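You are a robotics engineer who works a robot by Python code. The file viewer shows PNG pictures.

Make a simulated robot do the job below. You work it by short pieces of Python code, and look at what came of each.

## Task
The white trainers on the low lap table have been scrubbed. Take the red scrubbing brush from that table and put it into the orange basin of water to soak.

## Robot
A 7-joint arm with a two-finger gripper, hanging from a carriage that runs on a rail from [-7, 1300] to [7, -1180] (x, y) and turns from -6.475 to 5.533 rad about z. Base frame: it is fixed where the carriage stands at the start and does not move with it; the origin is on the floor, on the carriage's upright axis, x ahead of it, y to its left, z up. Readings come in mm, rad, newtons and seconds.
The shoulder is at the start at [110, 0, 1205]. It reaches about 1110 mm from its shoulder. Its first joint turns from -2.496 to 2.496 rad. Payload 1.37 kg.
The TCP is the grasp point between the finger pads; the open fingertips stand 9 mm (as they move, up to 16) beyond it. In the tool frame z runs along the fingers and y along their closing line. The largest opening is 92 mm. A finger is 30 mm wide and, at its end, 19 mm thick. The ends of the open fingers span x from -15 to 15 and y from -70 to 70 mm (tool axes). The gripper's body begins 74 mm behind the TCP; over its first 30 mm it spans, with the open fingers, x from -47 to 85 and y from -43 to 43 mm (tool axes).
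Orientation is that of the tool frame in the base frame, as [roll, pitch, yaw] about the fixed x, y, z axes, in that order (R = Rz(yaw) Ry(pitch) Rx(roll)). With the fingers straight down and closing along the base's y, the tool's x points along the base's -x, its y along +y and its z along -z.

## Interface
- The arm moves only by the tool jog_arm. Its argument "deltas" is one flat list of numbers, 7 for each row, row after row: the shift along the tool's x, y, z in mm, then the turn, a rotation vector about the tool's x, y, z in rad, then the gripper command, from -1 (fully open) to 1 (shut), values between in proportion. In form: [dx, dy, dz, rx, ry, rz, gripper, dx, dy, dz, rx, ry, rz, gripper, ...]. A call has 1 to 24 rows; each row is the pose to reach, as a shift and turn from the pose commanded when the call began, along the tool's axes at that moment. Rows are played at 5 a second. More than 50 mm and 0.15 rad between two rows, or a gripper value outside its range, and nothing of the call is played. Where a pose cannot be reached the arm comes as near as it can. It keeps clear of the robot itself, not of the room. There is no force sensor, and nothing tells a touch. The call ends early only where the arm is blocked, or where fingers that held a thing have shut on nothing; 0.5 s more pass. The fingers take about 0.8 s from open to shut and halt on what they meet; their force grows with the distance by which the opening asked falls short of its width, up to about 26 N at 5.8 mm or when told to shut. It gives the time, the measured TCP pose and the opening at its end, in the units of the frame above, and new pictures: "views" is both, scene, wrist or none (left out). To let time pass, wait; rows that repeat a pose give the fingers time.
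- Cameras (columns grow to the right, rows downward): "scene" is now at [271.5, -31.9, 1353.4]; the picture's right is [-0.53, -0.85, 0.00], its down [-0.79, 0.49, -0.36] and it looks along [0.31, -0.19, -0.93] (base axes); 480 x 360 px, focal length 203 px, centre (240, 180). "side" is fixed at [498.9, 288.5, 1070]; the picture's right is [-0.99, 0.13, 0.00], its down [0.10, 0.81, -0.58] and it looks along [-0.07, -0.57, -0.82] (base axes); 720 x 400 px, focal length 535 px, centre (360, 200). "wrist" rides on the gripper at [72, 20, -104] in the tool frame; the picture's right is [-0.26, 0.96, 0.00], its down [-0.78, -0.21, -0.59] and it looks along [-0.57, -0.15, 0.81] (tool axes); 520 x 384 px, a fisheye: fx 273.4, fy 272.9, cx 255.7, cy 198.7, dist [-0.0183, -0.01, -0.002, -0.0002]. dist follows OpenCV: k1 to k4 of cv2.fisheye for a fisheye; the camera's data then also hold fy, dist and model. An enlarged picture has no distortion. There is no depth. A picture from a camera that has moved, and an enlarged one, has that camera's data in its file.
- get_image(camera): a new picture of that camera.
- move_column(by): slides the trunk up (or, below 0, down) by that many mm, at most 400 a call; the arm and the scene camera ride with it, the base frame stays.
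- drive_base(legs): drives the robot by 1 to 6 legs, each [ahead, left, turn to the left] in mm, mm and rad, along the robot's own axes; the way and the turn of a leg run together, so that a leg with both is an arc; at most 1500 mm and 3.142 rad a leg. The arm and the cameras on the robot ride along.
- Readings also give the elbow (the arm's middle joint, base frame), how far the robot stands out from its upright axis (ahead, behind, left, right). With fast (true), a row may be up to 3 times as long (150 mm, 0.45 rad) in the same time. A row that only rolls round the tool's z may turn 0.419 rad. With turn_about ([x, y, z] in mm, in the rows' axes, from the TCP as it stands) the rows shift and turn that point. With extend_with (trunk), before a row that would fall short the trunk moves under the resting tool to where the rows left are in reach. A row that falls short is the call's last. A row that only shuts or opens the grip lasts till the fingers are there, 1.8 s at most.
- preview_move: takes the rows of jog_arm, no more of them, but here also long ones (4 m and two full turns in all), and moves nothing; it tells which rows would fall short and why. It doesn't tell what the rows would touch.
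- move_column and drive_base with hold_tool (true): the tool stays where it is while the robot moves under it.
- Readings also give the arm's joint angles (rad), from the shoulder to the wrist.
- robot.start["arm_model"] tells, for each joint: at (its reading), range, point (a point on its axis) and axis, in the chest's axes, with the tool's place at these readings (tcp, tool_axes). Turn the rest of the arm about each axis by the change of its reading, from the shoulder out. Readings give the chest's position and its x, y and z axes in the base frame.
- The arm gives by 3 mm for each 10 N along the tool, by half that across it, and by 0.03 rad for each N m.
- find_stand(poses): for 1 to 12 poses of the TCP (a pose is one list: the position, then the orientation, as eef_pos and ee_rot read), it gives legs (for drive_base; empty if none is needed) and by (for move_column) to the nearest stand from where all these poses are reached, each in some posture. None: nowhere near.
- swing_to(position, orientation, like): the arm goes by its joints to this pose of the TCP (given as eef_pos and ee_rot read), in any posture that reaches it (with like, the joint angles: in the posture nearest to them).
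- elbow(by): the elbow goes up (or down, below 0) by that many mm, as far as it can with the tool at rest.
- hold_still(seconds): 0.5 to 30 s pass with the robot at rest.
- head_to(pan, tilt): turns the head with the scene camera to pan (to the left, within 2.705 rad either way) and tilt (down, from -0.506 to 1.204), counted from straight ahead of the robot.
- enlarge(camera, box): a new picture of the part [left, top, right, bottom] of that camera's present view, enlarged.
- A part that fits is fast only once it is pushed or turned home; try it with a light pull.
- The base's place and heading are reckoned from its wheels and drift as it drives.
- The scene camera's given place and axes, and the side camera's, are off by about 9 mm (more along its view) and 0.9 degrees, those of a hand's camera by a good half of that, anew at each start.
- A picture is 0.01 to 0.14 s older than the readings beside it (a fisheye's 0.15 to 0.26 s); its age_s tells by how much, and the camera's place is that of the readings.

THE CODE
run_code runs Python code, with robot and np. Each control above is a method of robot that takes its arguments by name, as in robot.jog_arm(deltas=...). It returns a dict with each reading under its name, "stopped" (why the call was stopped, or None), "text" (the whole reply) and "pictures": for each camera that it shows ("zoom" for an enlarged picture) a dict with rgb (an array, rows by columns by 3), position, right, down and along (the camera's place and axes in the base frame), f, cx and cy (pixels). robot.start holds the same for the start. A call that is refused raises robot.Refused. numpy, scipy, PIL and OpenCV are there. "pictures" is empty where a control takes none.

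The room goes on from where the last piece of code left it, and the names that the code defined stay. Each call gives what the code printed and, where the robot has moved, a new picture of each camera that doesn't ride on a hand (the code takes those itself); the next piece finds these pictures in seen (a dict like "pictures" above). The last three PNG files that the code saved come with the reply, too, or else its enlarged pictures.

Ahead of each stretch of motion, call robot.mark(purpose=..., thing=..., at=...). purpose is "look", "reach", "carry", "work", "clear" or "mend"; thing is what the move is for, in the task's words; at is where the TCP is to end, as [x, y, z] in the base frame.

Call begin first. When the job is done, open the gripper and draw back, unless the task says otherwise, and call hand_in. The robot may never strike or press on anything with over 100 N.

Request:
begin()

```text
The code runs in /workdir/runs/start0.
clock: 0.0
eef_pos: [391.0, -530.6, 662.5]
ee_rot: [-3.141, -0.001, 3.141]
gripper_width: 92.0
joint angles: [0.545, 0.251, 0.487, 0.293, 0.754, -0.686, -0.92]
elbow: [257.5, -351.3, 879.3]
trunk travel left (down, up): [-37.0, 544.0]
robot x, y, heading: [-3.5, -3.7, 0.003]
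stands out: [458.0, 140.0, 106.0, 602.0]
chest position: [0.5, -0.2, 1119.3]
chest axes: [[1.0, 0.0, 0.0], [0.0, 1.0, 0.0], [0.0, 0.0, 1.0]]
head pan, tilt: [-0.555, 1.201]
at 0 s; pictures: scene, side
```

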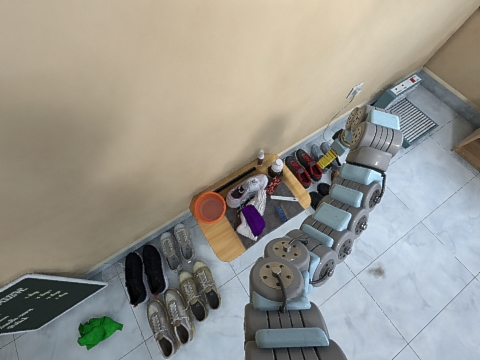

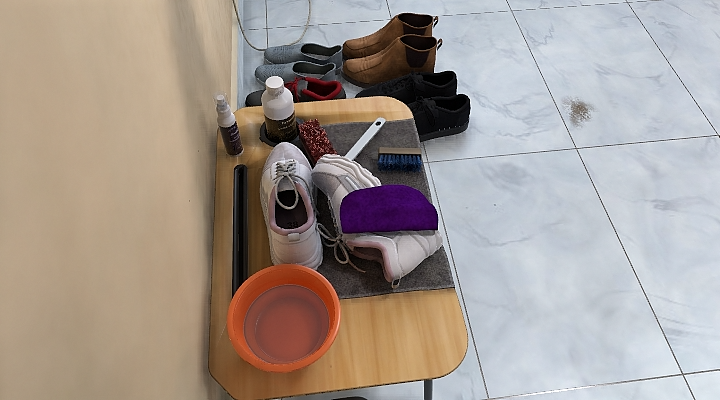

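```python
print(robot.start.keys())
print(robot.start['text'])
print(robot.start['arm_model'])
from PIL import Image
def sv(p,n): Image.fromarray(p['rgb']).save(n)
z1=robot.enlarge(camera='side',box=[260,80,400,200])['pictures']['zoom']; sv(z1,'z1.png')
z2=robot.enlarge(camera='scene',box=[245,150,315,220])['pictures']['zoom']; sv(z2,'z2.png')
w=robot.get_image(camera='wrist')['pictures']['wrist']; sv(w,'w.png')
for p in (z1,z2,w): print({k:(v if k!='rgb' else v.shape) for k,v in p.items()})
```

```text
dict_keys(['stopped', 'text', 'clock', 'eef_pos', 'ee_rot', 'gripper_width', 'joint angles', 'elbow', 'trunk travel left (down, up)', 'robot x, y, heading', 'stands out', 'chest position', 'chest axes', 'head pan, tilt', 'pictures', 'arm_model'])
clock: 0.0
eef_pos: [391.0, -530.6, 662.5]
ee_rot: [-3.141, -0.001, 3.141]
gripper_width: 92.0
joint angles: [0.545, 0.251, 0.487, 0.293, 0.754, -0.686, -0.92]
elbow: [257.5, -351.3, 879.3]
trunk travel left (down, up): [-37.0, 544.0]
robot x, y, heading: [-3.5, -3.7, 0.003]
stands out: [458.0, 140.0, 106.0, 602.0]
chest position: [0.5, -0.2, 1119.3]
chest axes: [[1.0, 0.0, 0.0], [0.0, 1.0, 0.0], [0.0, 0.0, 1.0]]
head pan, tilt: [-0.555, 1.201]
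{'at': [0.54524, 0.25133, 0.48782, 0.29234, 0.75311, -0.68661, -0.92049], 'range': [[-2.46091, 2.46091], [-0.41888, 0.64577], [-0.62832, 0.62832], [-0.29671, 0.64577], [-2.86234, 2.86234], [-0.68068, 0.68068], [-3.00197, 3.00197]], 'point': [[110.0, 0.0, 85.0], [152.6, -25.8, -125.8], [211.2, -98.7, -219.4], [255.9, -352.4, -239.9], [292.3, -400.3, -207.8], [391.5, -530.7, -245.2], [391.5, -530.7, -305.2]], 'axis': [[0.0, 0.0, -1.0], [-1.5558, -2.5651, 0.0], [-1.2465, 0.756, -1.3692], [-3.1018, -0.742, 2.4141], [0.5342, -0.7023, 0.4705], [-2.3879, -1.816, 0.0002], [0.0004, -0.0006, -1.0]], 'slides': [False, False, False, False, False, False, False], 'tcp': [391.6, -530.8, -458.2], 'tool_axes': [[-1.0, 0.0002, -0.0004], [0.0002, 1.0, -0.0006], [0.0004, -0.0006, -1.0]]}
{'position': array([ 498.9,  288.5, 1070. ]), 'right': array([-0.992 ,  0.1266,  0.    ]), 'down': array([ 0.1036,  0.8114, -0.5752]), 'along': array([-0.0728, -0.5705, -0.818 ]), 'f': 1784.6, 'cx': 460.0, 'cy': 400.0, 'age_s': 0.042, 'rgb': (400, 720, 3)}
{'position': array([ 271.5,  -31.9, 1353.4]), 'right': array([-0.5272, -0.8497,  0.    ]), 'down': array([-0.792 ,  0.4914, -0.3624]), 'along': array([ 0.3079, -0.191 , -0.932 ]), 'f': 1044.6, 'cx': 34.3, 'cy': 154.3, 'age_s': 0.023, 'rgb': (360, 480, 3)}
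{'position': array([ 319.5, -512. ,  766.5]), 'right': array([2.602e-01, 9.656e-01, 5.000e-04]), 'down': array([ 0.7804, -0.2106,  0.5888]), 'along': array([ 0.5686, -0.1527, -0.8083]), 'f': 273.4, 'cx': 255.7, 'cy': 198.7, 'fy': 272.9, 'dist': array([-0.0183, -0.01  , -0.002 , -0.0002]), 'model': 'fisheye', 'age_s': 0.234, 'rgb': (384, 520, 3)}
at 0 s; pictures: z1.png, z2.png, w.png
```

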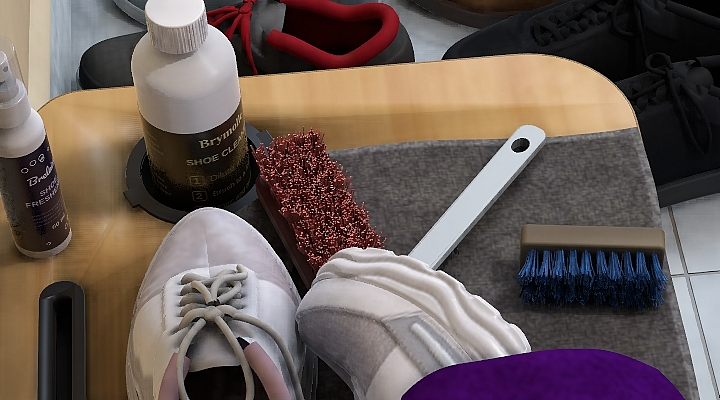

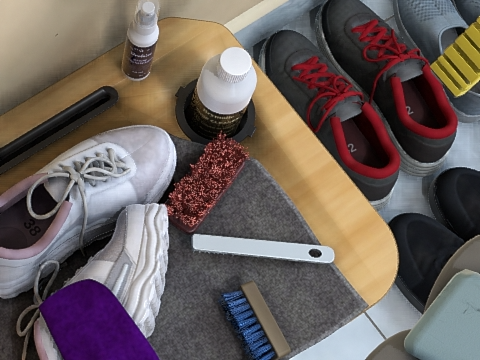

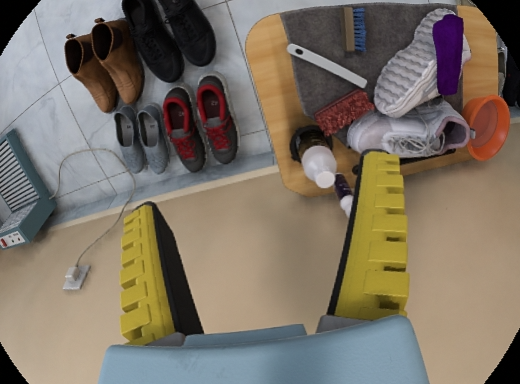

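```python
za=robot.enlarge(camera='side',box=[258,107,378,174])['pictures']['zoom']; 
zb=robot.enlarge(camera='scene',box=[238,156,318,216])['pictures']['zoom']; 
zc=robot.enlarge(camera='wrist',box=[295,72,395,146])['pictures']['zoom']; 
def sv2(p,n,s=2): Image.fromarray(p['rgb']).resize((p['rgb'].shape[1]*s,p['rgb'].shape[0]*s),Image.LANCZOS).save(n)
sv2(za,'za.png');sv2(zb,'zb.png');sv2(zc,'zc.png')
for p in (za,zb,zc): print({k:(v if k!='rgb' else v.shape) for k,v in p.items()})
```

```text
{'position': array([ 498.9,  288.5, 1070. ]), 'right': array([-0.992 ,  0.1266,  0.    ]), 'down': array([ 0.1036,  0.8114, -0.5752]), 'along': array([-0.0728, -0.5705, -0.818 ]), 'f': 3196.4, 'cx': 610.7, 'cy': 555.2, 'age_s': 0.042, 'rgb': (400, 720, 3)}
{'position': array([ 271.5,  -31.9, 1353.4]), 'right': array([-0.5272, -0.8497,  0.    ]), 'down': array([-0.792 ,  0.4914, -0.3624]), 'along': array([ 0.3079, -0.191 , -0.932 ]), 'f': 1218.7, 'cx': 12.0, 'cy': 144.0, 'age_s': 0.023, 'rgb': (360, 480, 3)}
{'position': array([ 319.5, -512. ,  766.5]), 'right': array([2.602e-01, 9.656e-01, 5.000e-04]), 'down': array([ 0.7804, -0.2106,  0.5888]), 'along': array([ 0.5686, -0.1527, -0.8083]), 'f': 1099.9, 'cx': -161.6, 'cy': 678.8, 'age_s': 0.234, 'rgb': (520, 520, 3)}
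at 0 s; pictures: za.png, zb.png, zc.png
```

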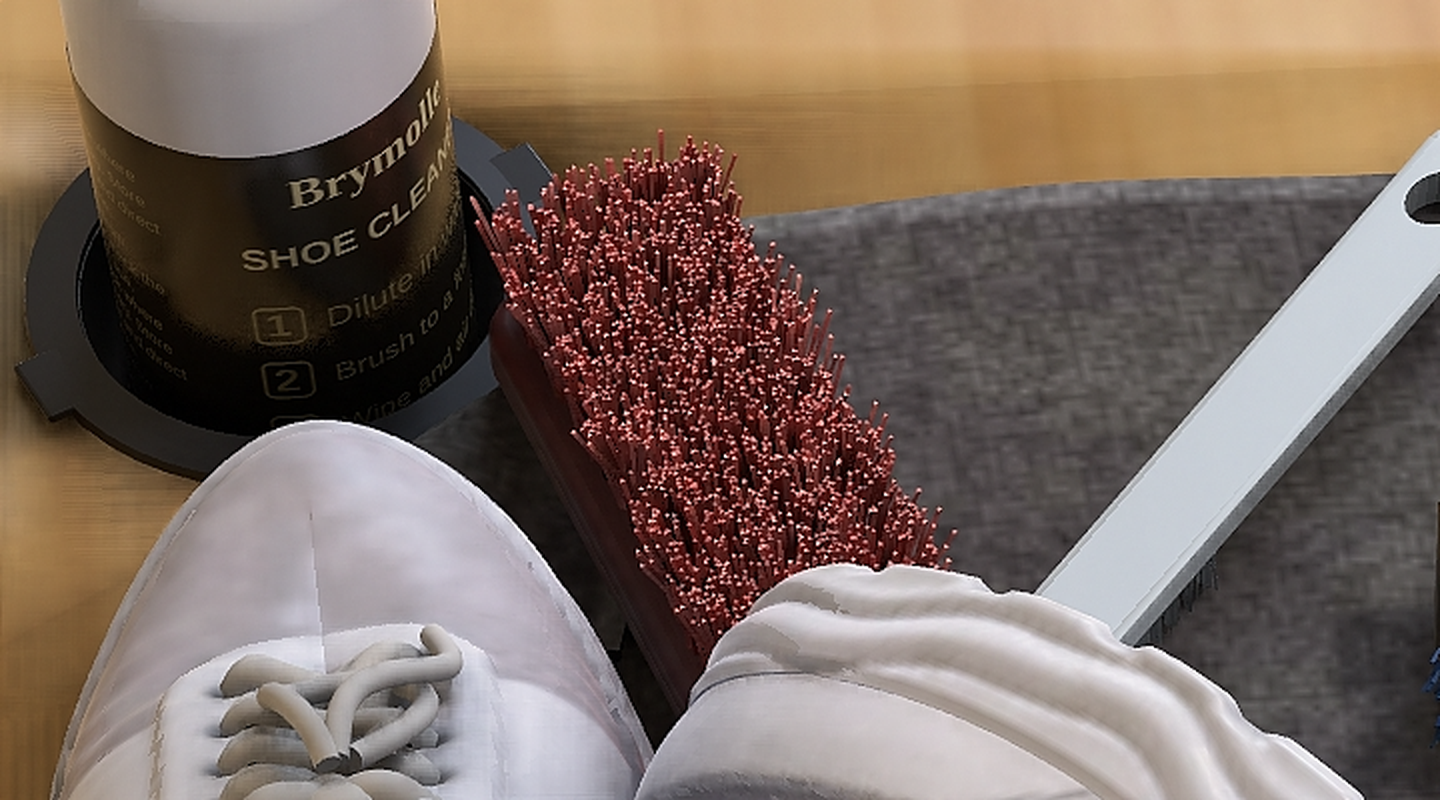

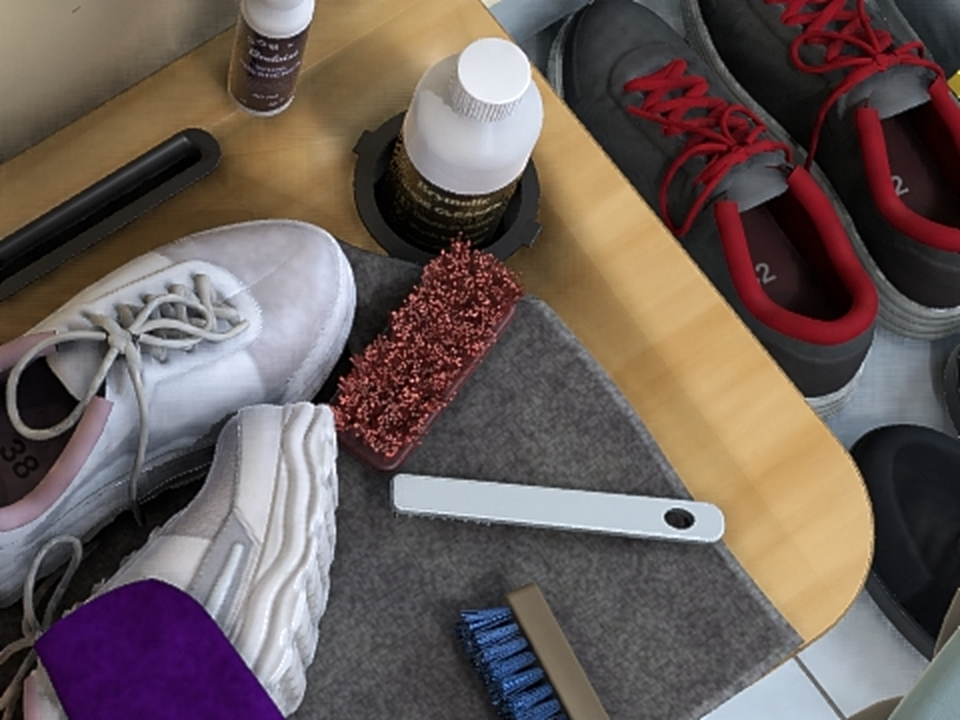

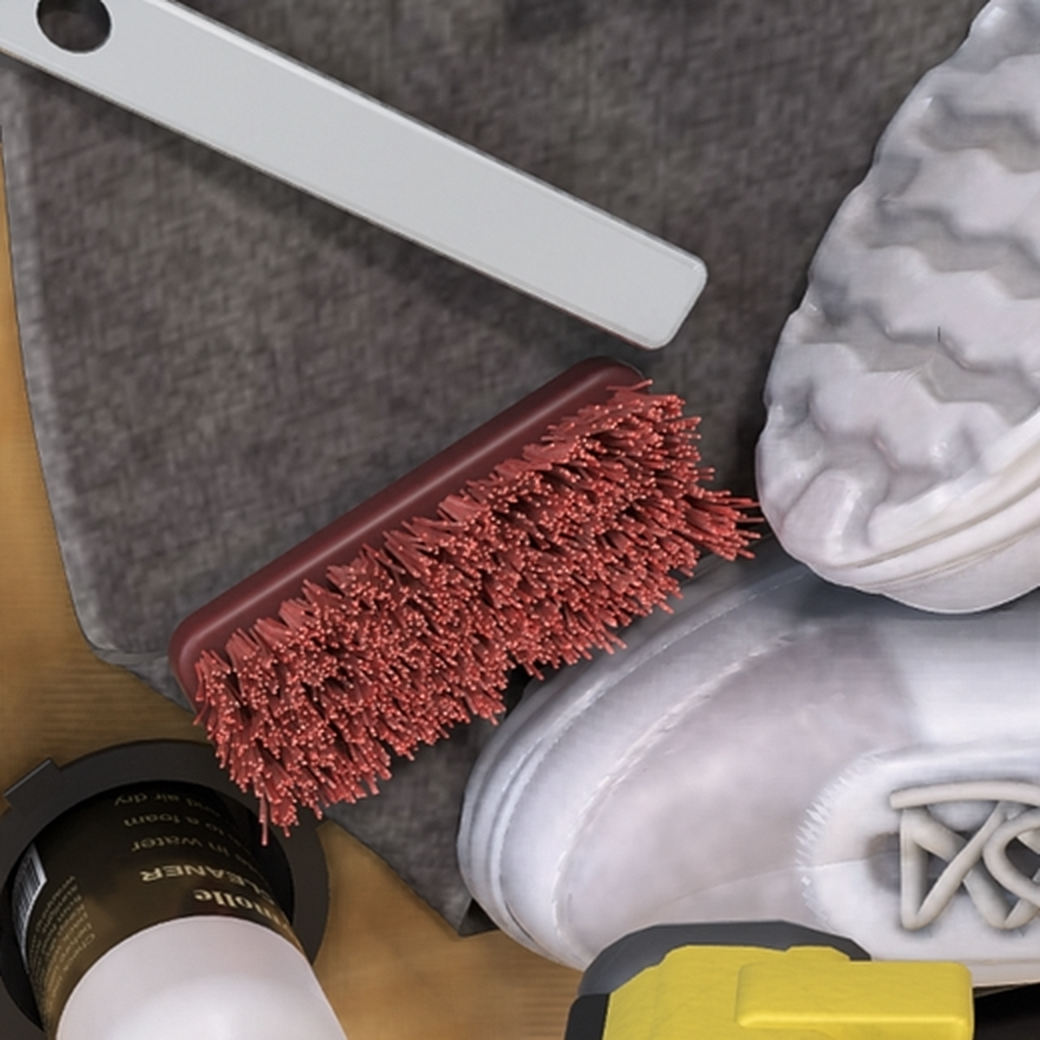

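```python
import cv2
def ray(p,u,v):
    if p.get('model')=='fisheye':
        K=np.array([[p['f'],0,p['cx']],[0,p['fy'],p['cy']],[0,0,1]])
        x,y=cv2.fisheye.undistortPoints(np.array([[[u,v]]],float),K,np.array(p['dist'],float))[0,0]
    else:
        x=(u-p['cx'])/p['f'];y=(v-p['cy'])/p['f']
    d=np.array(p['along'])+x*np.array(p['right'])+y*np.array(p['down'])
    return np.array(p['position'],float),d/np.linalg.norm(d)
def tri(*rs):
    A=np.zeros((3,3));b=np.zeros(3)
    for o,d in rs:
        M=np.eye(3)-np.outer(d,d);A+=M;b+=M@o
    X=np.linalg.solve(A,b)
    return X.round(1),[round(float(np.linalg.norm(np.cross(X-o,d))),1) for o,d in rs]
def onz(r,z):
    o,d=r;return (o+d*(z-o[2])/d[2]).round(1)
def proj(p,X):
    X=np.array(X,float)-p['position']
    c=np.array([X@p['right'],X@p['down'],X@p['along']])
    if p.get('model')=='fisheye':
        K=np.array([[p['f'],0,p['cx']],[0,p['fy'],p['cy']],[0,0,1]])
        return cv2.fisheye.distortPoints(np.array([[c[:2]/c[2]]]),K,np.array(p['dist'],float))[0,0]
    return np.array([p['cx']+p['f']*c[0]/c[2],p['cy']+p['f']*c[1]/c[2]])
R2=lambda p,u,v: ray(p,u/2,v/2)
print('hole',tri(ray(z1,520.5,145),R2(zb,679,518),R2(zc,74,17)))
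print('hole sw',tri(ray(z1,520.5,145),R2(zc,74,17)))
print('tab',tri(R2(za,512,150),R2(zb,537,235),R2(zc,28,778)))
print('tab sw',tri(R2(za,512,150),R2(zc,28,778)))
print('wb1',tri(R2(zb,394,476),R2(zc,660,348)))
print('wb2',tri(R2(zb,392,510),R2(zc,707,265)))
print('corner far-left',tri(R2(za,475,200),R2(zb,460,237),R2(zc,265,842)))
print('corner far-right',tri(R2(za,720,150),R2(zb,522,280),R2(zc,200,665)))
print('mat corner',tri(R2(zb,535,296),R2(zc,92,650)))
zd=robot.enlarge(camera='side',box=[200,60,400,171])['pictures']['zoom']; 
ze=robot.enlarge(camera='scene',box=[185,145,305,235])['pictures']['zoom']; 
zf=robot.enlarge(camera='wrist',box=[240,0,520,230])['pictures']['zoom']; 
sv2(zd,'zd.png');sv2(ze,'ze.png');sv2(zf,'zf.png')
```

```text
hole (array([ 373.3, -447.7,  277.4]), [5.1, 0.4, 5.1])
hole sw (array([ 373.2, -447.9,  277.5]), [5.1, 5.1])
tab (array([ 523.8, -480.5,  272.5]), [1.5, 3.6, 3.7])
tab sw (array([ 524.4, -482.2,  273.4]), [2.1, 2.1])
wb1 (array([ 460.1, -345.5,  289.6]), [3.8, 3.8])
wb2 (array([ 447.6, -335.9,  287.8]), [3.6, 3.6])
corner far-left (array([ 532.3, -434.2,  311.5]), [4.3, 4.0, 6.7])
corner far-right (array([ 494.4, -443.8,  309.2]), [6.6, 4.7, 3.1])
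mat corner (array([ 501.6, -462.2,  263.6]), [2.7, 2.7])
at 0 s; pictures: zd.png, ze.png, zf.png
```

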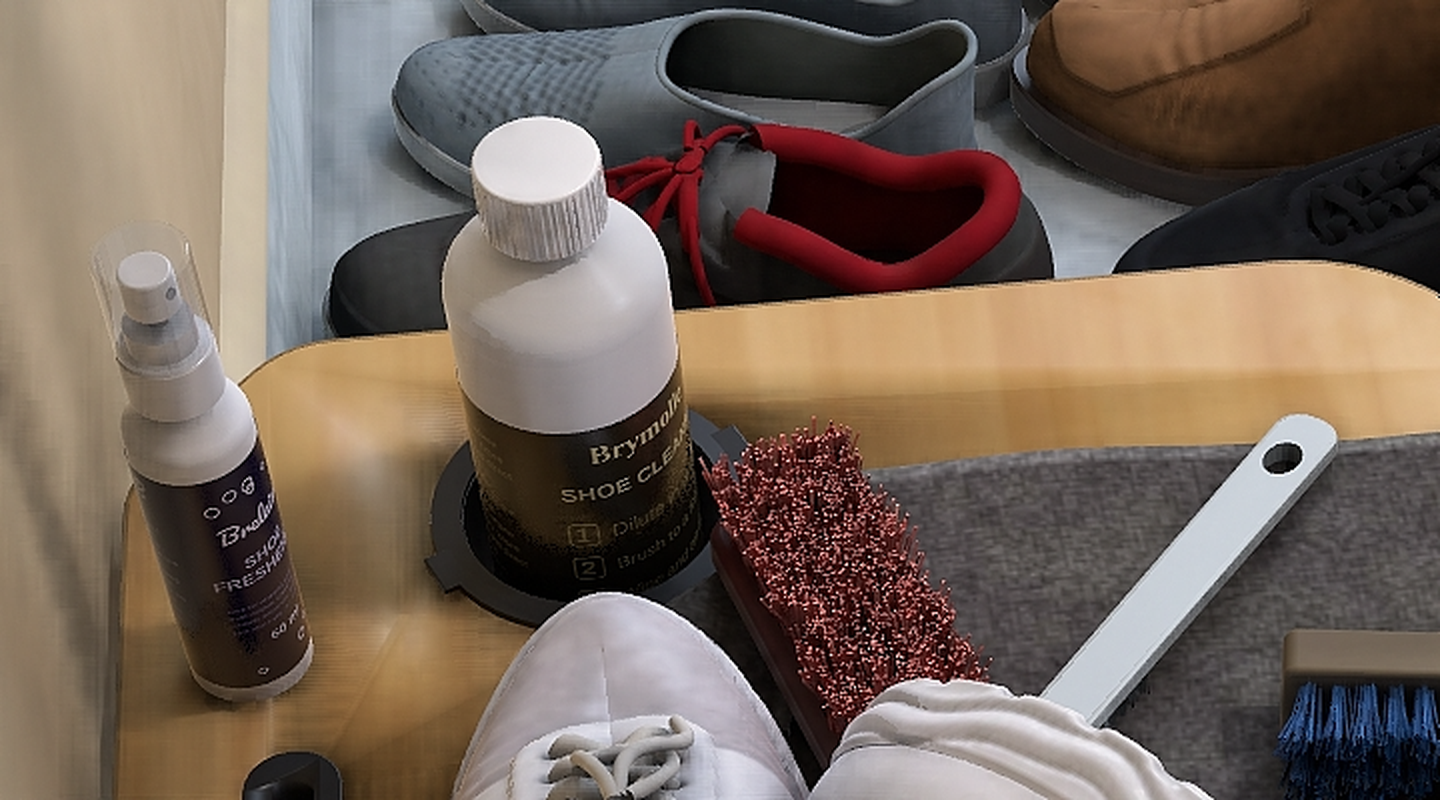

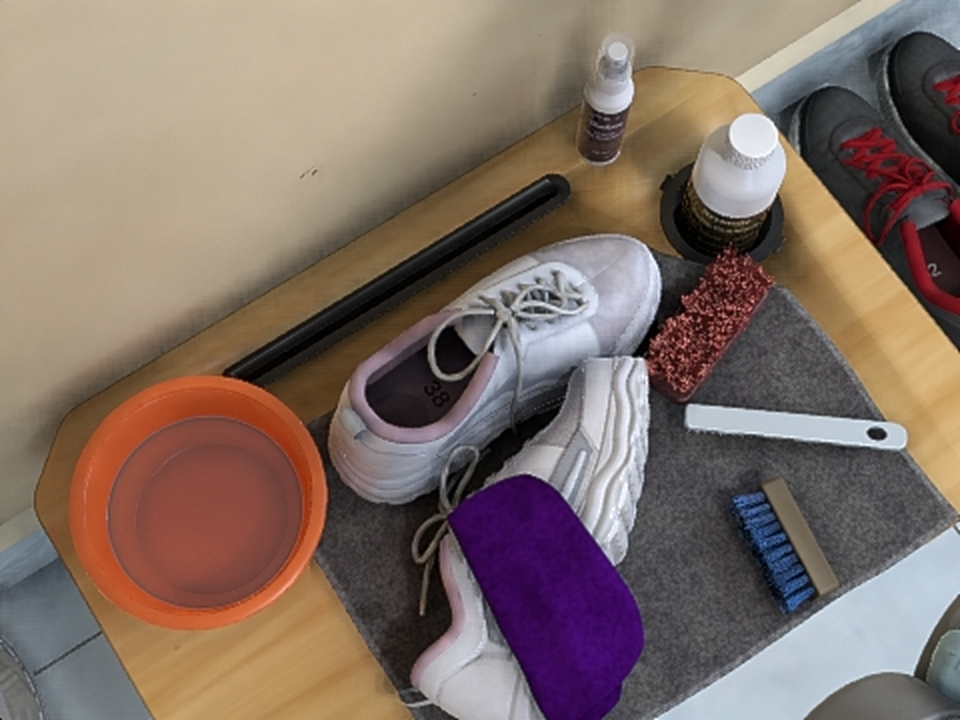

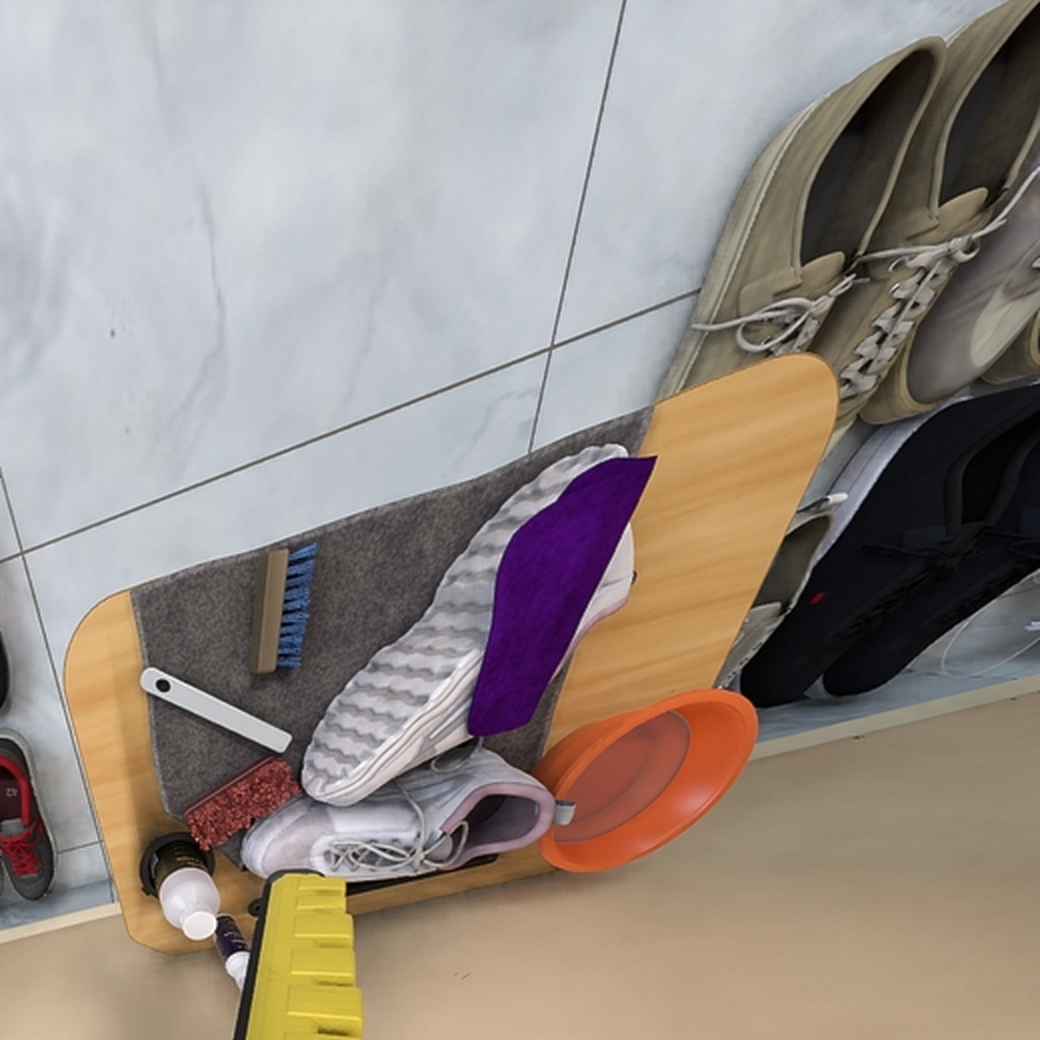

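```python
zg=robot.enlarge(camera='side',box=[200,245,470,395])['pictures']['zoom']; 
zh=robot.enlarge(camera='scene',box=[180,180,300,270])['pictures']['zoom']; 
zi=robot.enlarge(camera='wrist',box=[270,60,400,200])['pictures']['zoom']; 
sv2(zg,'zg.png');sv2(zh,'zh.png');sv2(zi,'zi.png')
print('cap',tri(R2(zd,537,160),R2(zb,494,70),R2(zf,199,926)))
print('spray',tri(R2(zd,144,270),R2(ze,617,50)))
print('matc',tri(ray(z1,637,128),R2(zb,803,643),R2(zf,131,590)))
```

```text
cap (array([ 564.9, -458.9,  399.9]), [5.3, 4.0, 6.7])
spray (array([ 652. , -403.3,  425.8]), [1.3, 1.3])
matc (array([ 297.9, -462.7,  266.5]), [4.9, 0.7, 4.5])
at 0 s; pictures: zg.png, zh.png, zi.png
```

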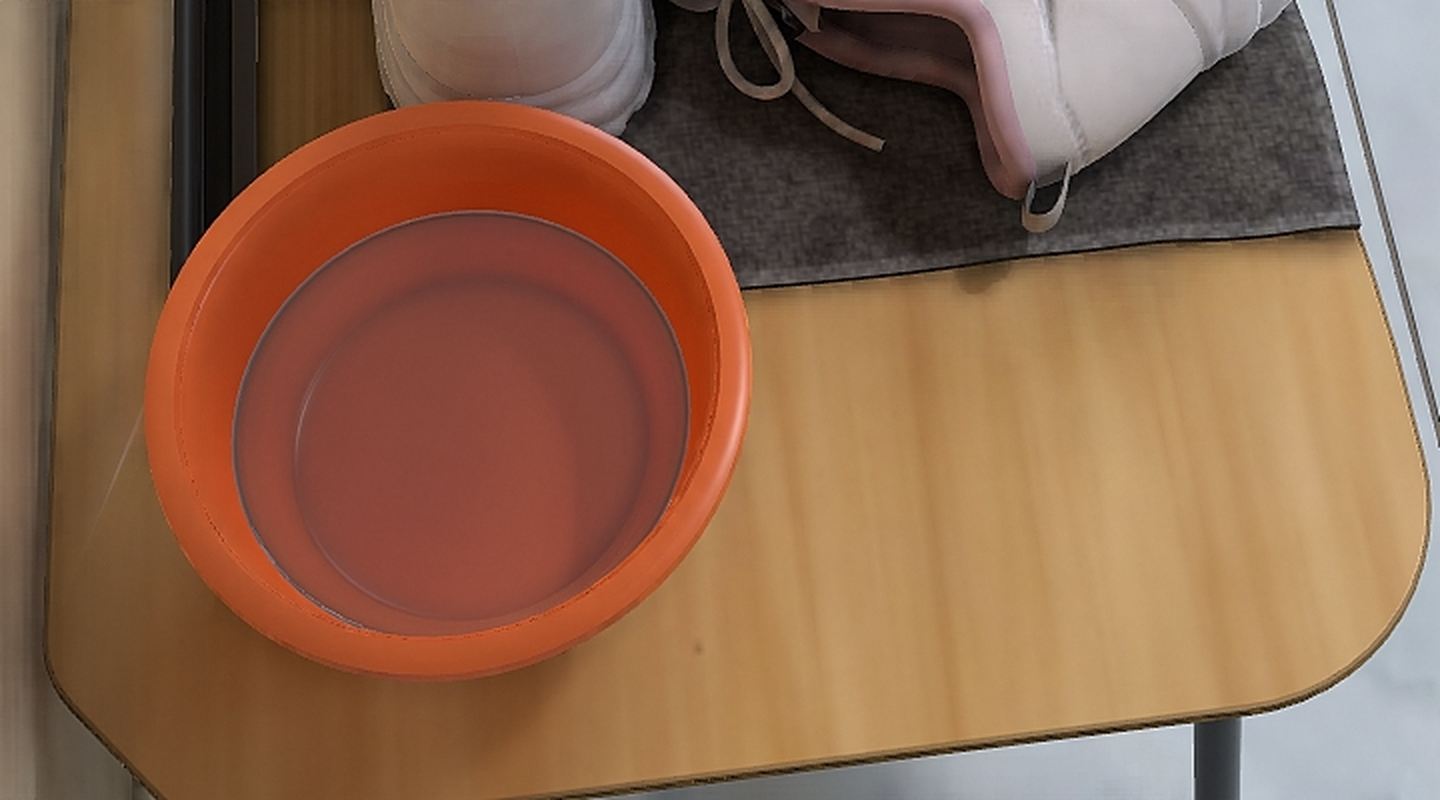

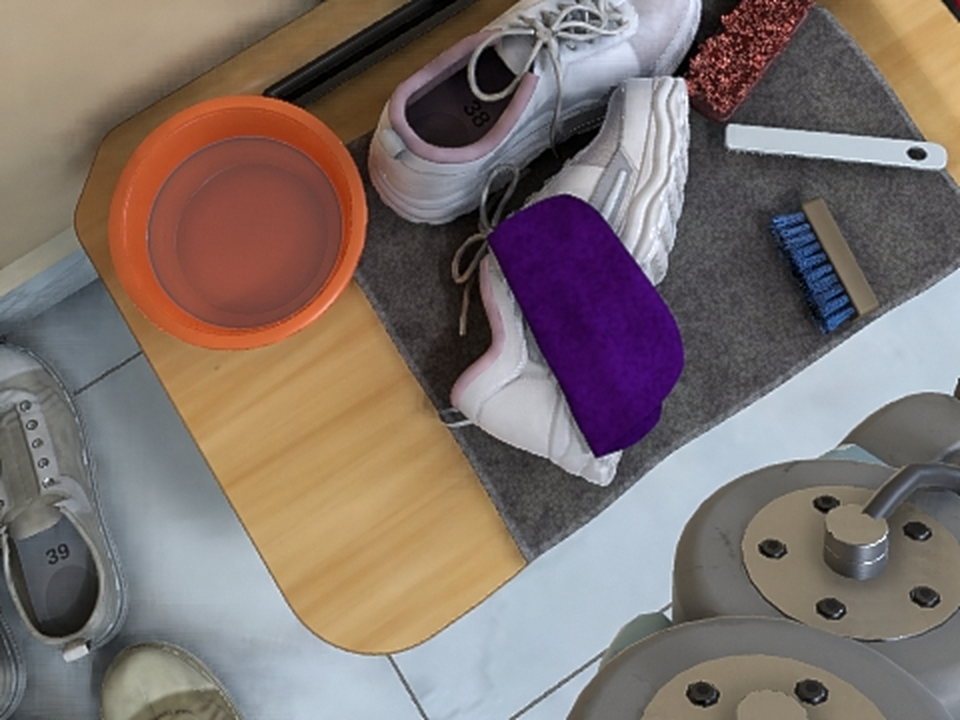

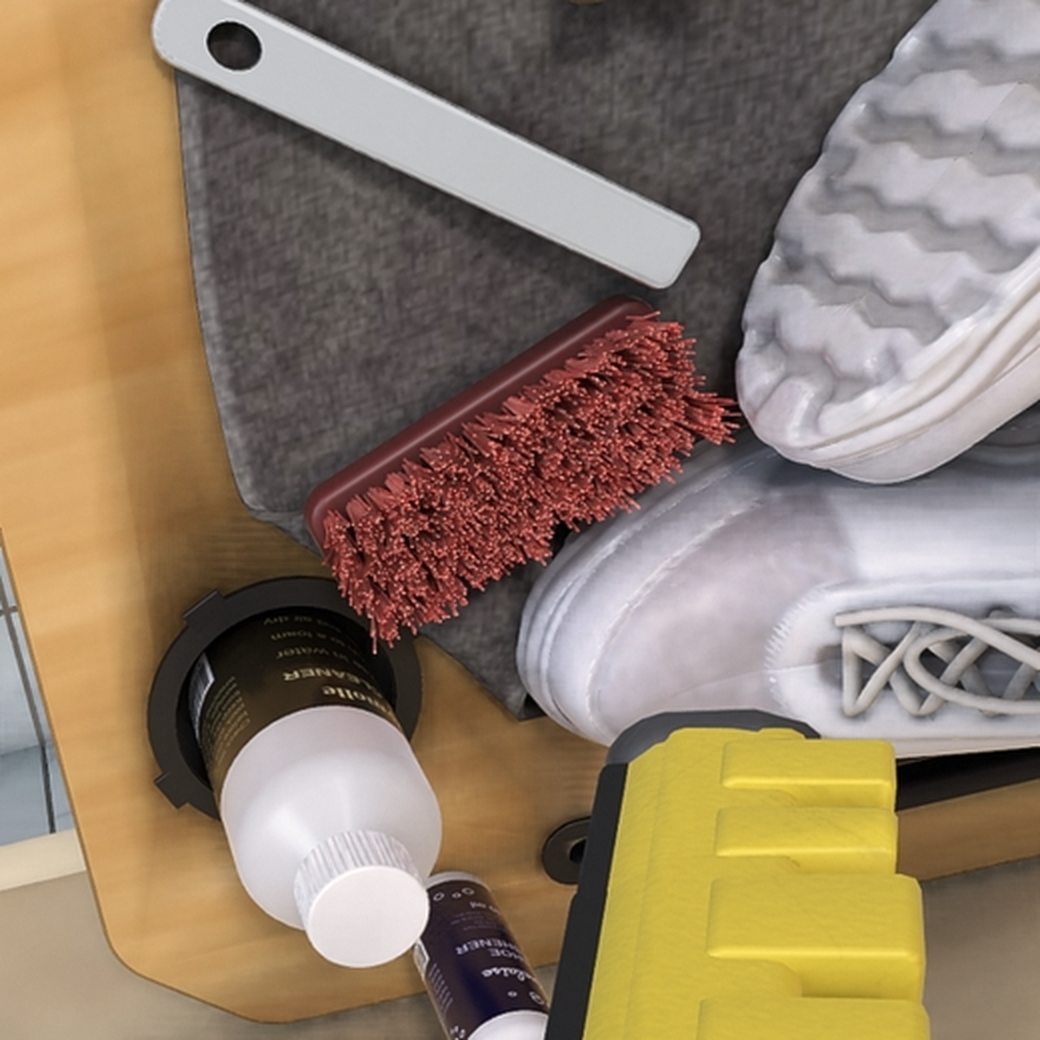

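```python
from scipy.optimize import least_squares
from scipy.spatial.transform import Rotation as Rot
for p in (z1,za,zd,zg): p['cam']='side'
for p in (z2,zb,ze,zh): p['cam']='scene'
R0=Rot.from_euler('xyz',robot.start['ee_rot']).as_matrix()
for p in (w,zc,zf,zi): p['cam']='wrist'; p['Rt']=R0
obs={
'hole':[(z1,1041,290),(zb,679,518),(zi,234,46)],
'cap':[(zd,537,160),(zb,494,70),(zi,368,916)],
'spray':[(zd,144,270),(ze,617,50)],
'matc':[(z1,1274,256),(zb,803,643),(zf,131,590)],
'matc2':[(zg,1359,227),(zh,528,563),(zf,655,405)],
'tab':[(za,510,149),(zb,537,237),(zi,201,602)],
'tab2':[(za,34,388),(zb,358,141)],
'wb1':[(zb,395,476),(zi,664,288)],
'wb2':[(zb,392,509),(zi,700,228)],
'knot':[(zg,698,649),(zh,217,368)],
'lace':[(zg,882,146),(zh,463,334)],
'mat3':[(zb,533,296),(zi,246,512)],
'purp':[(zh,597,457),(zf,656,457)],
}
cams=['side','scene','wrist']
def corr(p,x):
    i=cams.index(p['cam']); t=x[6*i:6*i+3]; r=x[6*i+3:6*i+6]
    if p['cam']=='wrist': t=p['Rt']@t; r=p['Rt']@r
    Rm=Rot.from_rotvec(r).as_matrix()
    q=dict(p); q['position']=p['position']+t
    for k in('right','down','along'): q[k]=Rm@p[k]
    return q
def BA():
    names=list(obs)
    X0=np.array([tri(*[R2(p,u,v) for p,u,v in obs[n]])[0] for n in names])
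    def res(x):
        r=[]
        for i,c in enumerate(cams):
            s=0.55 if c=='wrist' else 1
            r+=list(x[6*i:6*i+3]/(6*s))+list(x[6*i+3:6*i+6]/(0.01*s))
        for j,n in enumerate(names):
            X=x[18+3*j:21+3*j]
            for p,u,v in obs[n]:
                o,d=R2(corr(p,x),u,v); r+=list(np.cross(X-o,d)/0.7)
        return np.array(r)
    s=least_squares(res,np.r_[np.zeros(18),X0.ravel()],loss='soft_l1',x_scale=np.r_[np.tile([1,1,1,.002,.002,.002],3),np.ones(X0.size)])
    print(s.x[:18].reshape(3,6).round(4))
    for n in names: print(n,tri(*[R2(corr(p,s.x),u,v) for p,u,v in obs[n]]))
    return s.x[:18]
cx=BA()
C=lambda p,u,v:R2(corr(p,cx),u,v)
def circ(pts,x0):
    def res(x):
        return [np.linalg.norm((lambda r:r[0]+r[1]*(x[2]-r[0][2])/r[1][2])(C(p,u,v))[:2]-x[:2])-x[3] for p,u,v in pts]
    s=least_squares(res,x0);return s.x.round(1),np.round(s.fun,1)
rim=[(zg,146,410),(zg,752,365),(zg,470,100),(zg,440,682),(zg,230,195),(zg,680,185),(zg,650,590),(zg,220,590),(zh,109,225),(zh,367,215),(zh,240,96),(zh,235,349),(zf,757,725),(zf,590,872),(zf,712,689)]
print('rim',circ(rim,[560,-50,340,80]))
wat=[(zg,234,440),(zg,690,410),(zg,470,211),(zg,340,620),(zg,300,278),(zh,148,235),(zh,245,137),(zh,344,228),(zh,245,328)]
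print('water',circ(wat,[560,-50,300,80]))
bot=[(zg,296,455),(zg,650,430),(zg,480,275),(zg,420,613),(zh,177,240),(zh,255,165),(zh,329,240)]
print('bottom',circ(bot,[560,-50,300,80]))
```

```text
[[ 2.2944e+00 -2.4326e+00  3.4603e+00  1.8000e-03  7.4000e-03  1.6000e-02]
 [ 4.7735e+00  6.4170e-01 -5.9730e-01 -2.6000e-03 -3.6000e-03 -1.1300e-02]
 [ 2.1103e+00  4.9370e-01  7.4690e-01  1.9000e-03 -2.9000e-03 -3.8000e-03]]
hole (array([ 376.9, -449.8,  280.1]), [0.5, 0.3, 0.3])
cap (array([ 569.4, -460.9,  398.7]), [0.4, 0.1, 0.4])
spray (array([ 662.8, -415.6,  413.4]), [0.3, 0.3])
matc (array([ 301.8, -464.4,  271.2]), [0.1, 0.1, 0.1])
matc2 (array([297.6, -81. , 272.6]), [0.1, 0.4, 0.3])
tab (array([ 527.8, -483. ,  271.3]), [4.2, 2.3, 2.0])
tab2 (array([ 612.9, -439.2,  271.5]), [0.1, 0.1])
wb1 (array([ 460.7, -348. ,  294.3]), [0.2, 0.2])
wb2 (array([ 448.7, -338.2,  292.7]), [0.1, 0.1])
knot (array([510.1,  25.2, 266.8]), [0.1, 0.1])
lace (array([ 440.6, -122.8,  275.2]), [0.0, 0.0])
mat3 (array([ 502.5, -463.8,  268. ]), [0.2, 0.2])
purp (array([ 324.7, -144.2,  357.2]), [0.6, 0.6])
rim (array([571. , -36.5, 334.5,  83.2]), array([-0.6, -0.4,  0.9,  1.8,  2.5,  0.2,  0.2, -0.8, -0.2, -1.5, -1.3,
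        0.1, -0.6, -0.3,  0. ]))
water (array([571. , -36.5, 302.4,  64.6]), array([-0.3, -0.1, -0.4,  0.4,  1.6, -0.2, -1.2, -0.1,  0.1]))
bottom (array([569.6, -37.9, 280.8,  51.2]), array([ 0.3, -0.4,  0.9,  0.6, -0.3, -0.9, -0.2]))
at 0 s; pictures: none, as the robot has not moved
```

```python
obs['tab']=obs['tab'][1:]
cx=BA()
print('rim',circ(rim,[560,-50,340,80]));print('water',circ(wat,[560,-50,300,80]));print('bottom',circ(bot,[560,-50,300,80]))
print('corner far-left',tri(C(za,475,200),C(zb,460,237),C(zc,265,842)))
def ortho(p,z,x0=420,x1=640,y0=-510,y1=-290,s=4,marks=[]):
    q=corr(p,cx)
    # picture up = +x, left = +y
    ys=np.linspace(y1,y0,(y1-y0)*s);xs=np.linspace(x1,x0,(x1-x0)*s)
    Y,X=np.meshgrid(ys,xs);P=np.stack([X,Y,np.full_like(X,z)],-1)-q['position']
    a=P@q['along'];u=q['cx']+q['f']*(P@q['right'])/a;v=q['cy']+q['f']*(P@q['down'])/a
    im=cv2.remap(p['rgb'],(u-.5).astype('f'),(v-.5).astype('f'),cv2.INTER_CUBIC)
    im=(255*(im/255.)**0.7).astype('uint8')
    o=im.copy()
    for x in range(x0,x1,20): cv2.line(o,(0,(x1-x)*s),(im.shape[1],(x1-x)*s),(0,255,0),1)
    for y in range(y0,y1,20): cv2.line(o,((y1-y)*s,0),((y1-y)*s,im.shape[0]),(0,255,0),1)
    im=cv2.addWeighted(im,.7,o,.3,0)
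    for x in range(x0,x1,20): cv2.putText(im,str(x),(0,(x1-x)*s),0,.45,(255,255,0),1)
    for y in range(y0,y1,20): cv2.putText(im,str(y),((y1-y)*s,12),0,.45,(255,255,0),1)
    for poly in marks:
        cv2.polylines(im,[np.array([[(y1-b)*s,(x1-a)*s] for a,b in poly]).astype(int)],True,(0,255,255),1)
    return im
Image.fromarray(np.hstack([ortho(p,285,s=3) for p in (zd,zb,zi)])).save('o1.png')
Image.fromarray(np.hstack([ortho(p,312,s=3) for p in (zd,zb,zi)])).save('o2.png')
```

```text
[[ 7.0600e-01 -1.0892e+00  3.0348e+00 -5.0000e-04  4.2000e-03  1.5100e-02]
 [ 5.2634e+00 -2.4340e-01  7.6900e-02 -1.9000e-03 -3.9000e-03 -1.3100e-02]
 [ 1.5574e+00  4.0030e-01  8.7260e-01  1.6000e-03 -1.9000e-03 -2.3000e-03]]
hole (array([ 377., -450.,  281.]), [0.3, 0.1, 0.2])
cap (array([ 569.2, -461.5,  399.6]), [0.1, 0.1, 0.1])
spray (array([ 662.6, -416.2,  414.7]), [0.2, 0.2])
matc (array([ 301.9, -464.5,  272. ]), [0.3, 0.3, 0.1])
matc2 (array([298.3, -81.1, 272.8]), [0.2, 0.4, 0.4])
tab (array([ 525.1, -482.5,  272.9]), [0.0, 0.0])
tab2 (array([ 613. , -439.5,  273. ]), [0.2, 0.2])
wb1 (array([ 460.9, -348.4,  294.7]), [0.2, 0.2])
wb2 (array([ 448.9, -338.6,  293.1]), [0.2, 0.2])
knot (array([511. ,  24.8, 267.3]), [0.0, 0.0])
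lace (array([ 441.2, -123.2,  275.6]), [0.0, 0.0])
mat3 (array([ 502.3, -464.1,  268.6]), [0.3, 0.3])
purp (array([ 325.3, -144.4,  357.4]), [0.7, 0.7])
rim (array([571.7, -37.1, 334.5,  83.3]), array([-0.7, -0.3,  0.9,  1.8,  2.5,  0.3,  0.4, -0.9, -0. , -1.6, -1.1,
       -0.1, -0.6, -0.6, -0. ]))
water (array([571.7, -37.1, 303. ,  64.6]), array([-0.3,  0. , -0.4,  0.5,  1.6, -0.2, -1.1, -0.1,  0. ]))
bottom (array([570.4, -38.4, 281.4,  51.3]), array([ 0.3, -0.4,  0.9,  0.7, -0.4, -0.9, -0.2]))
corner far-left (array([ 536.4, -437.1,  311.7]), [0.3, 1.2, 0.9])
at 0 s; pictures: o1.png, o2.png
```

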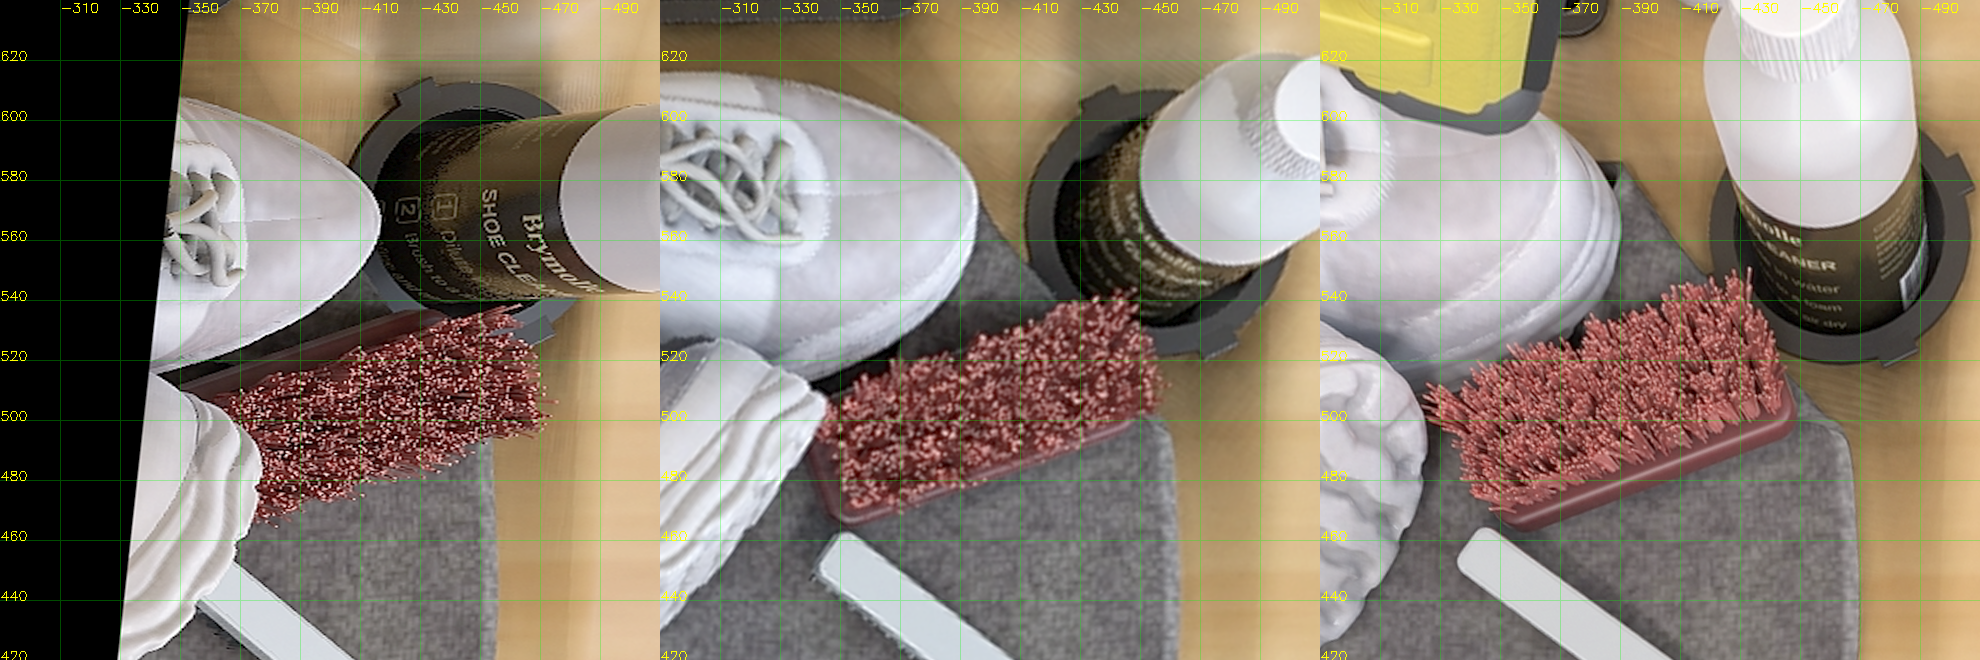

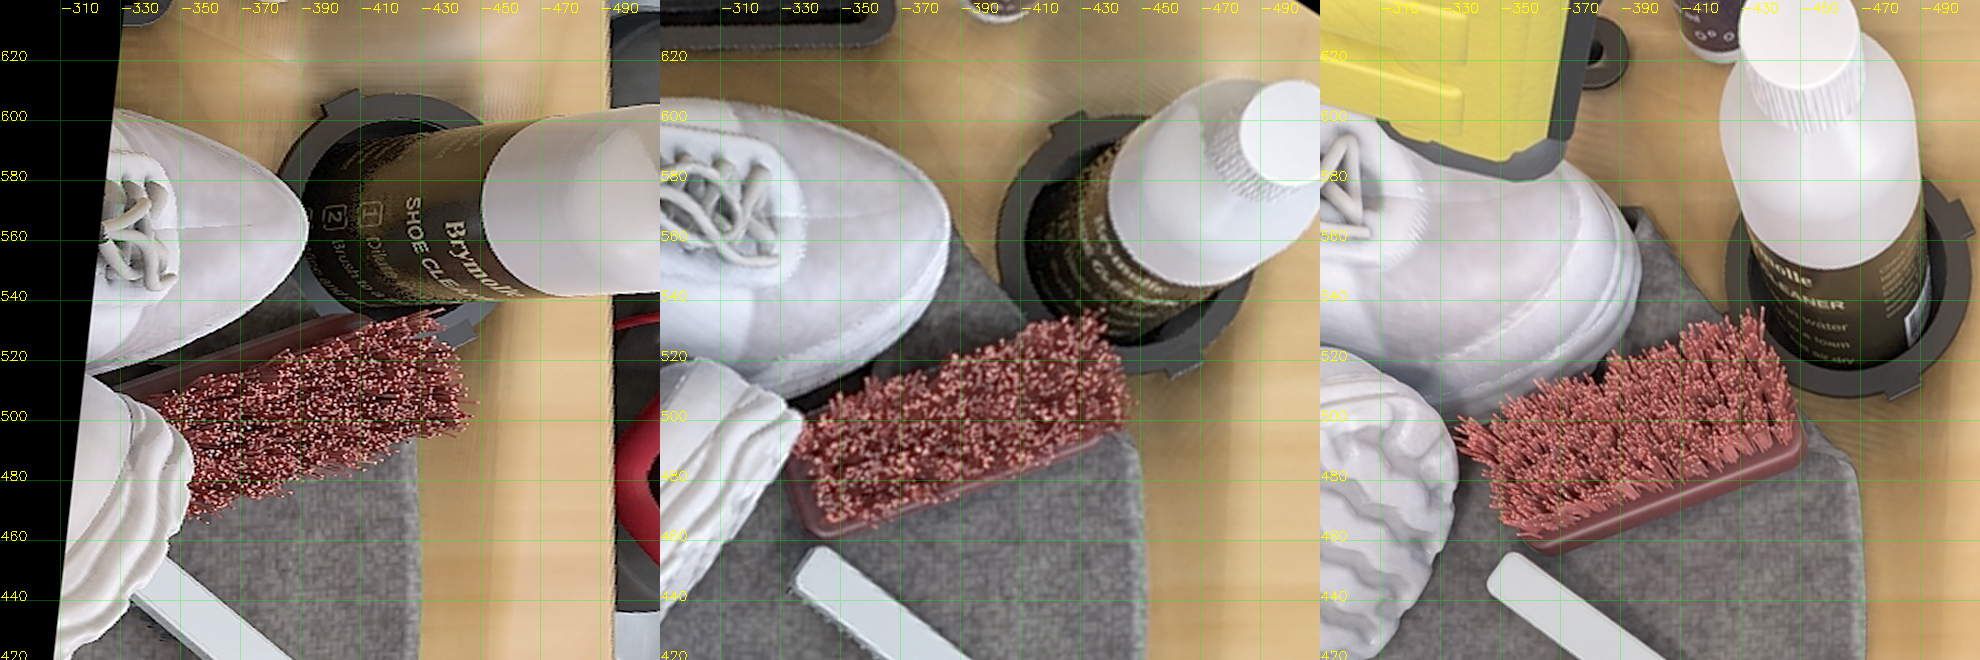

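```python
zj=robot.enlarge(camera='scene',box=[300,100,420,190])['pictures']['zoom']; sv2(zj,'zj.png')
sv2(w,'w2.png')
uu=np.array([0.334,-0.943,0]);uu/=np.linalg.norm(uu); nn=np.array([-uu[1],uu[0],0]); B=np.array([501.4,-392.3,0])
def Rg(tilt,lean=0):
    R=np.column_stack([-uu,nn,[0,0,-1]])
    # tilt>0: the wrist leans toward -u (away from the bottle); lean>0: toward -n (robot)
    return Rot.from_rotvec(uu*np.radians(lean)).as_matrix()@Rot.from_rotvec(-nn*np.radians(tilt)).as_matrix()@R
print(Rg(10,5).round(2), -Rg(10,5)[:,2]@uu, -Rg(10,5)[:,2]@nn)
eul=lambda R:Rot.from_matrix(R).as_euler('xyz')
G=B+28*uu+[0,0,291]; P=np.array([571.7,-37.1,300])+25*uu
poses=[list(G)+list(eul(Rg(8))),list(G+[0,0,130])+list(eul(Rg(8))),list(P+[0,0,130])+list(eul(Rg(8))),list(P)+list(eul(Rg(8)))]
print(np.round(poses,2))
print(robot.find_stand(poses=poses)['text'])
print(robot.find_stand(poses=poses[:2])['text'])
print(robot.find_stand(poses=poses[2:])['text'])
```

```text
[[-0.31  0.94  0.14]
 [ 0.93  0.33 -0.14]
 [-0.17  0.09 -0.98]] -0.17364817766693036 -0.0858316511774313
[[ 5.1075e+02 -4.1869e+02  2.9100e+02  3.1400e+00  1.4000e-01  1.9100e+00]
 [ 5.1075e+02 -4.1869e+02  4.2100e+02  3.1400e+00  1.4000e-01  1.9100e+00]
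 [ 5.8005e+02 -6.0670e+01  4.3000e+02  3.1400e+00  1.4000e-01  1.9100e+00]
 [ 5.8005e+02 -6.0670e+01  3.0000e+02  3.1400e+00  1.4000e-01  1.9100e+00]]
legs: [[0.8, -152.1, 0.0]]
by: 0.0
legs: [[1.2, -219.6, 0.0]]
by: 0.0
legs: []
by: 0.0
at 0 s; pictures: scene, side, zj.png, w2.png
```

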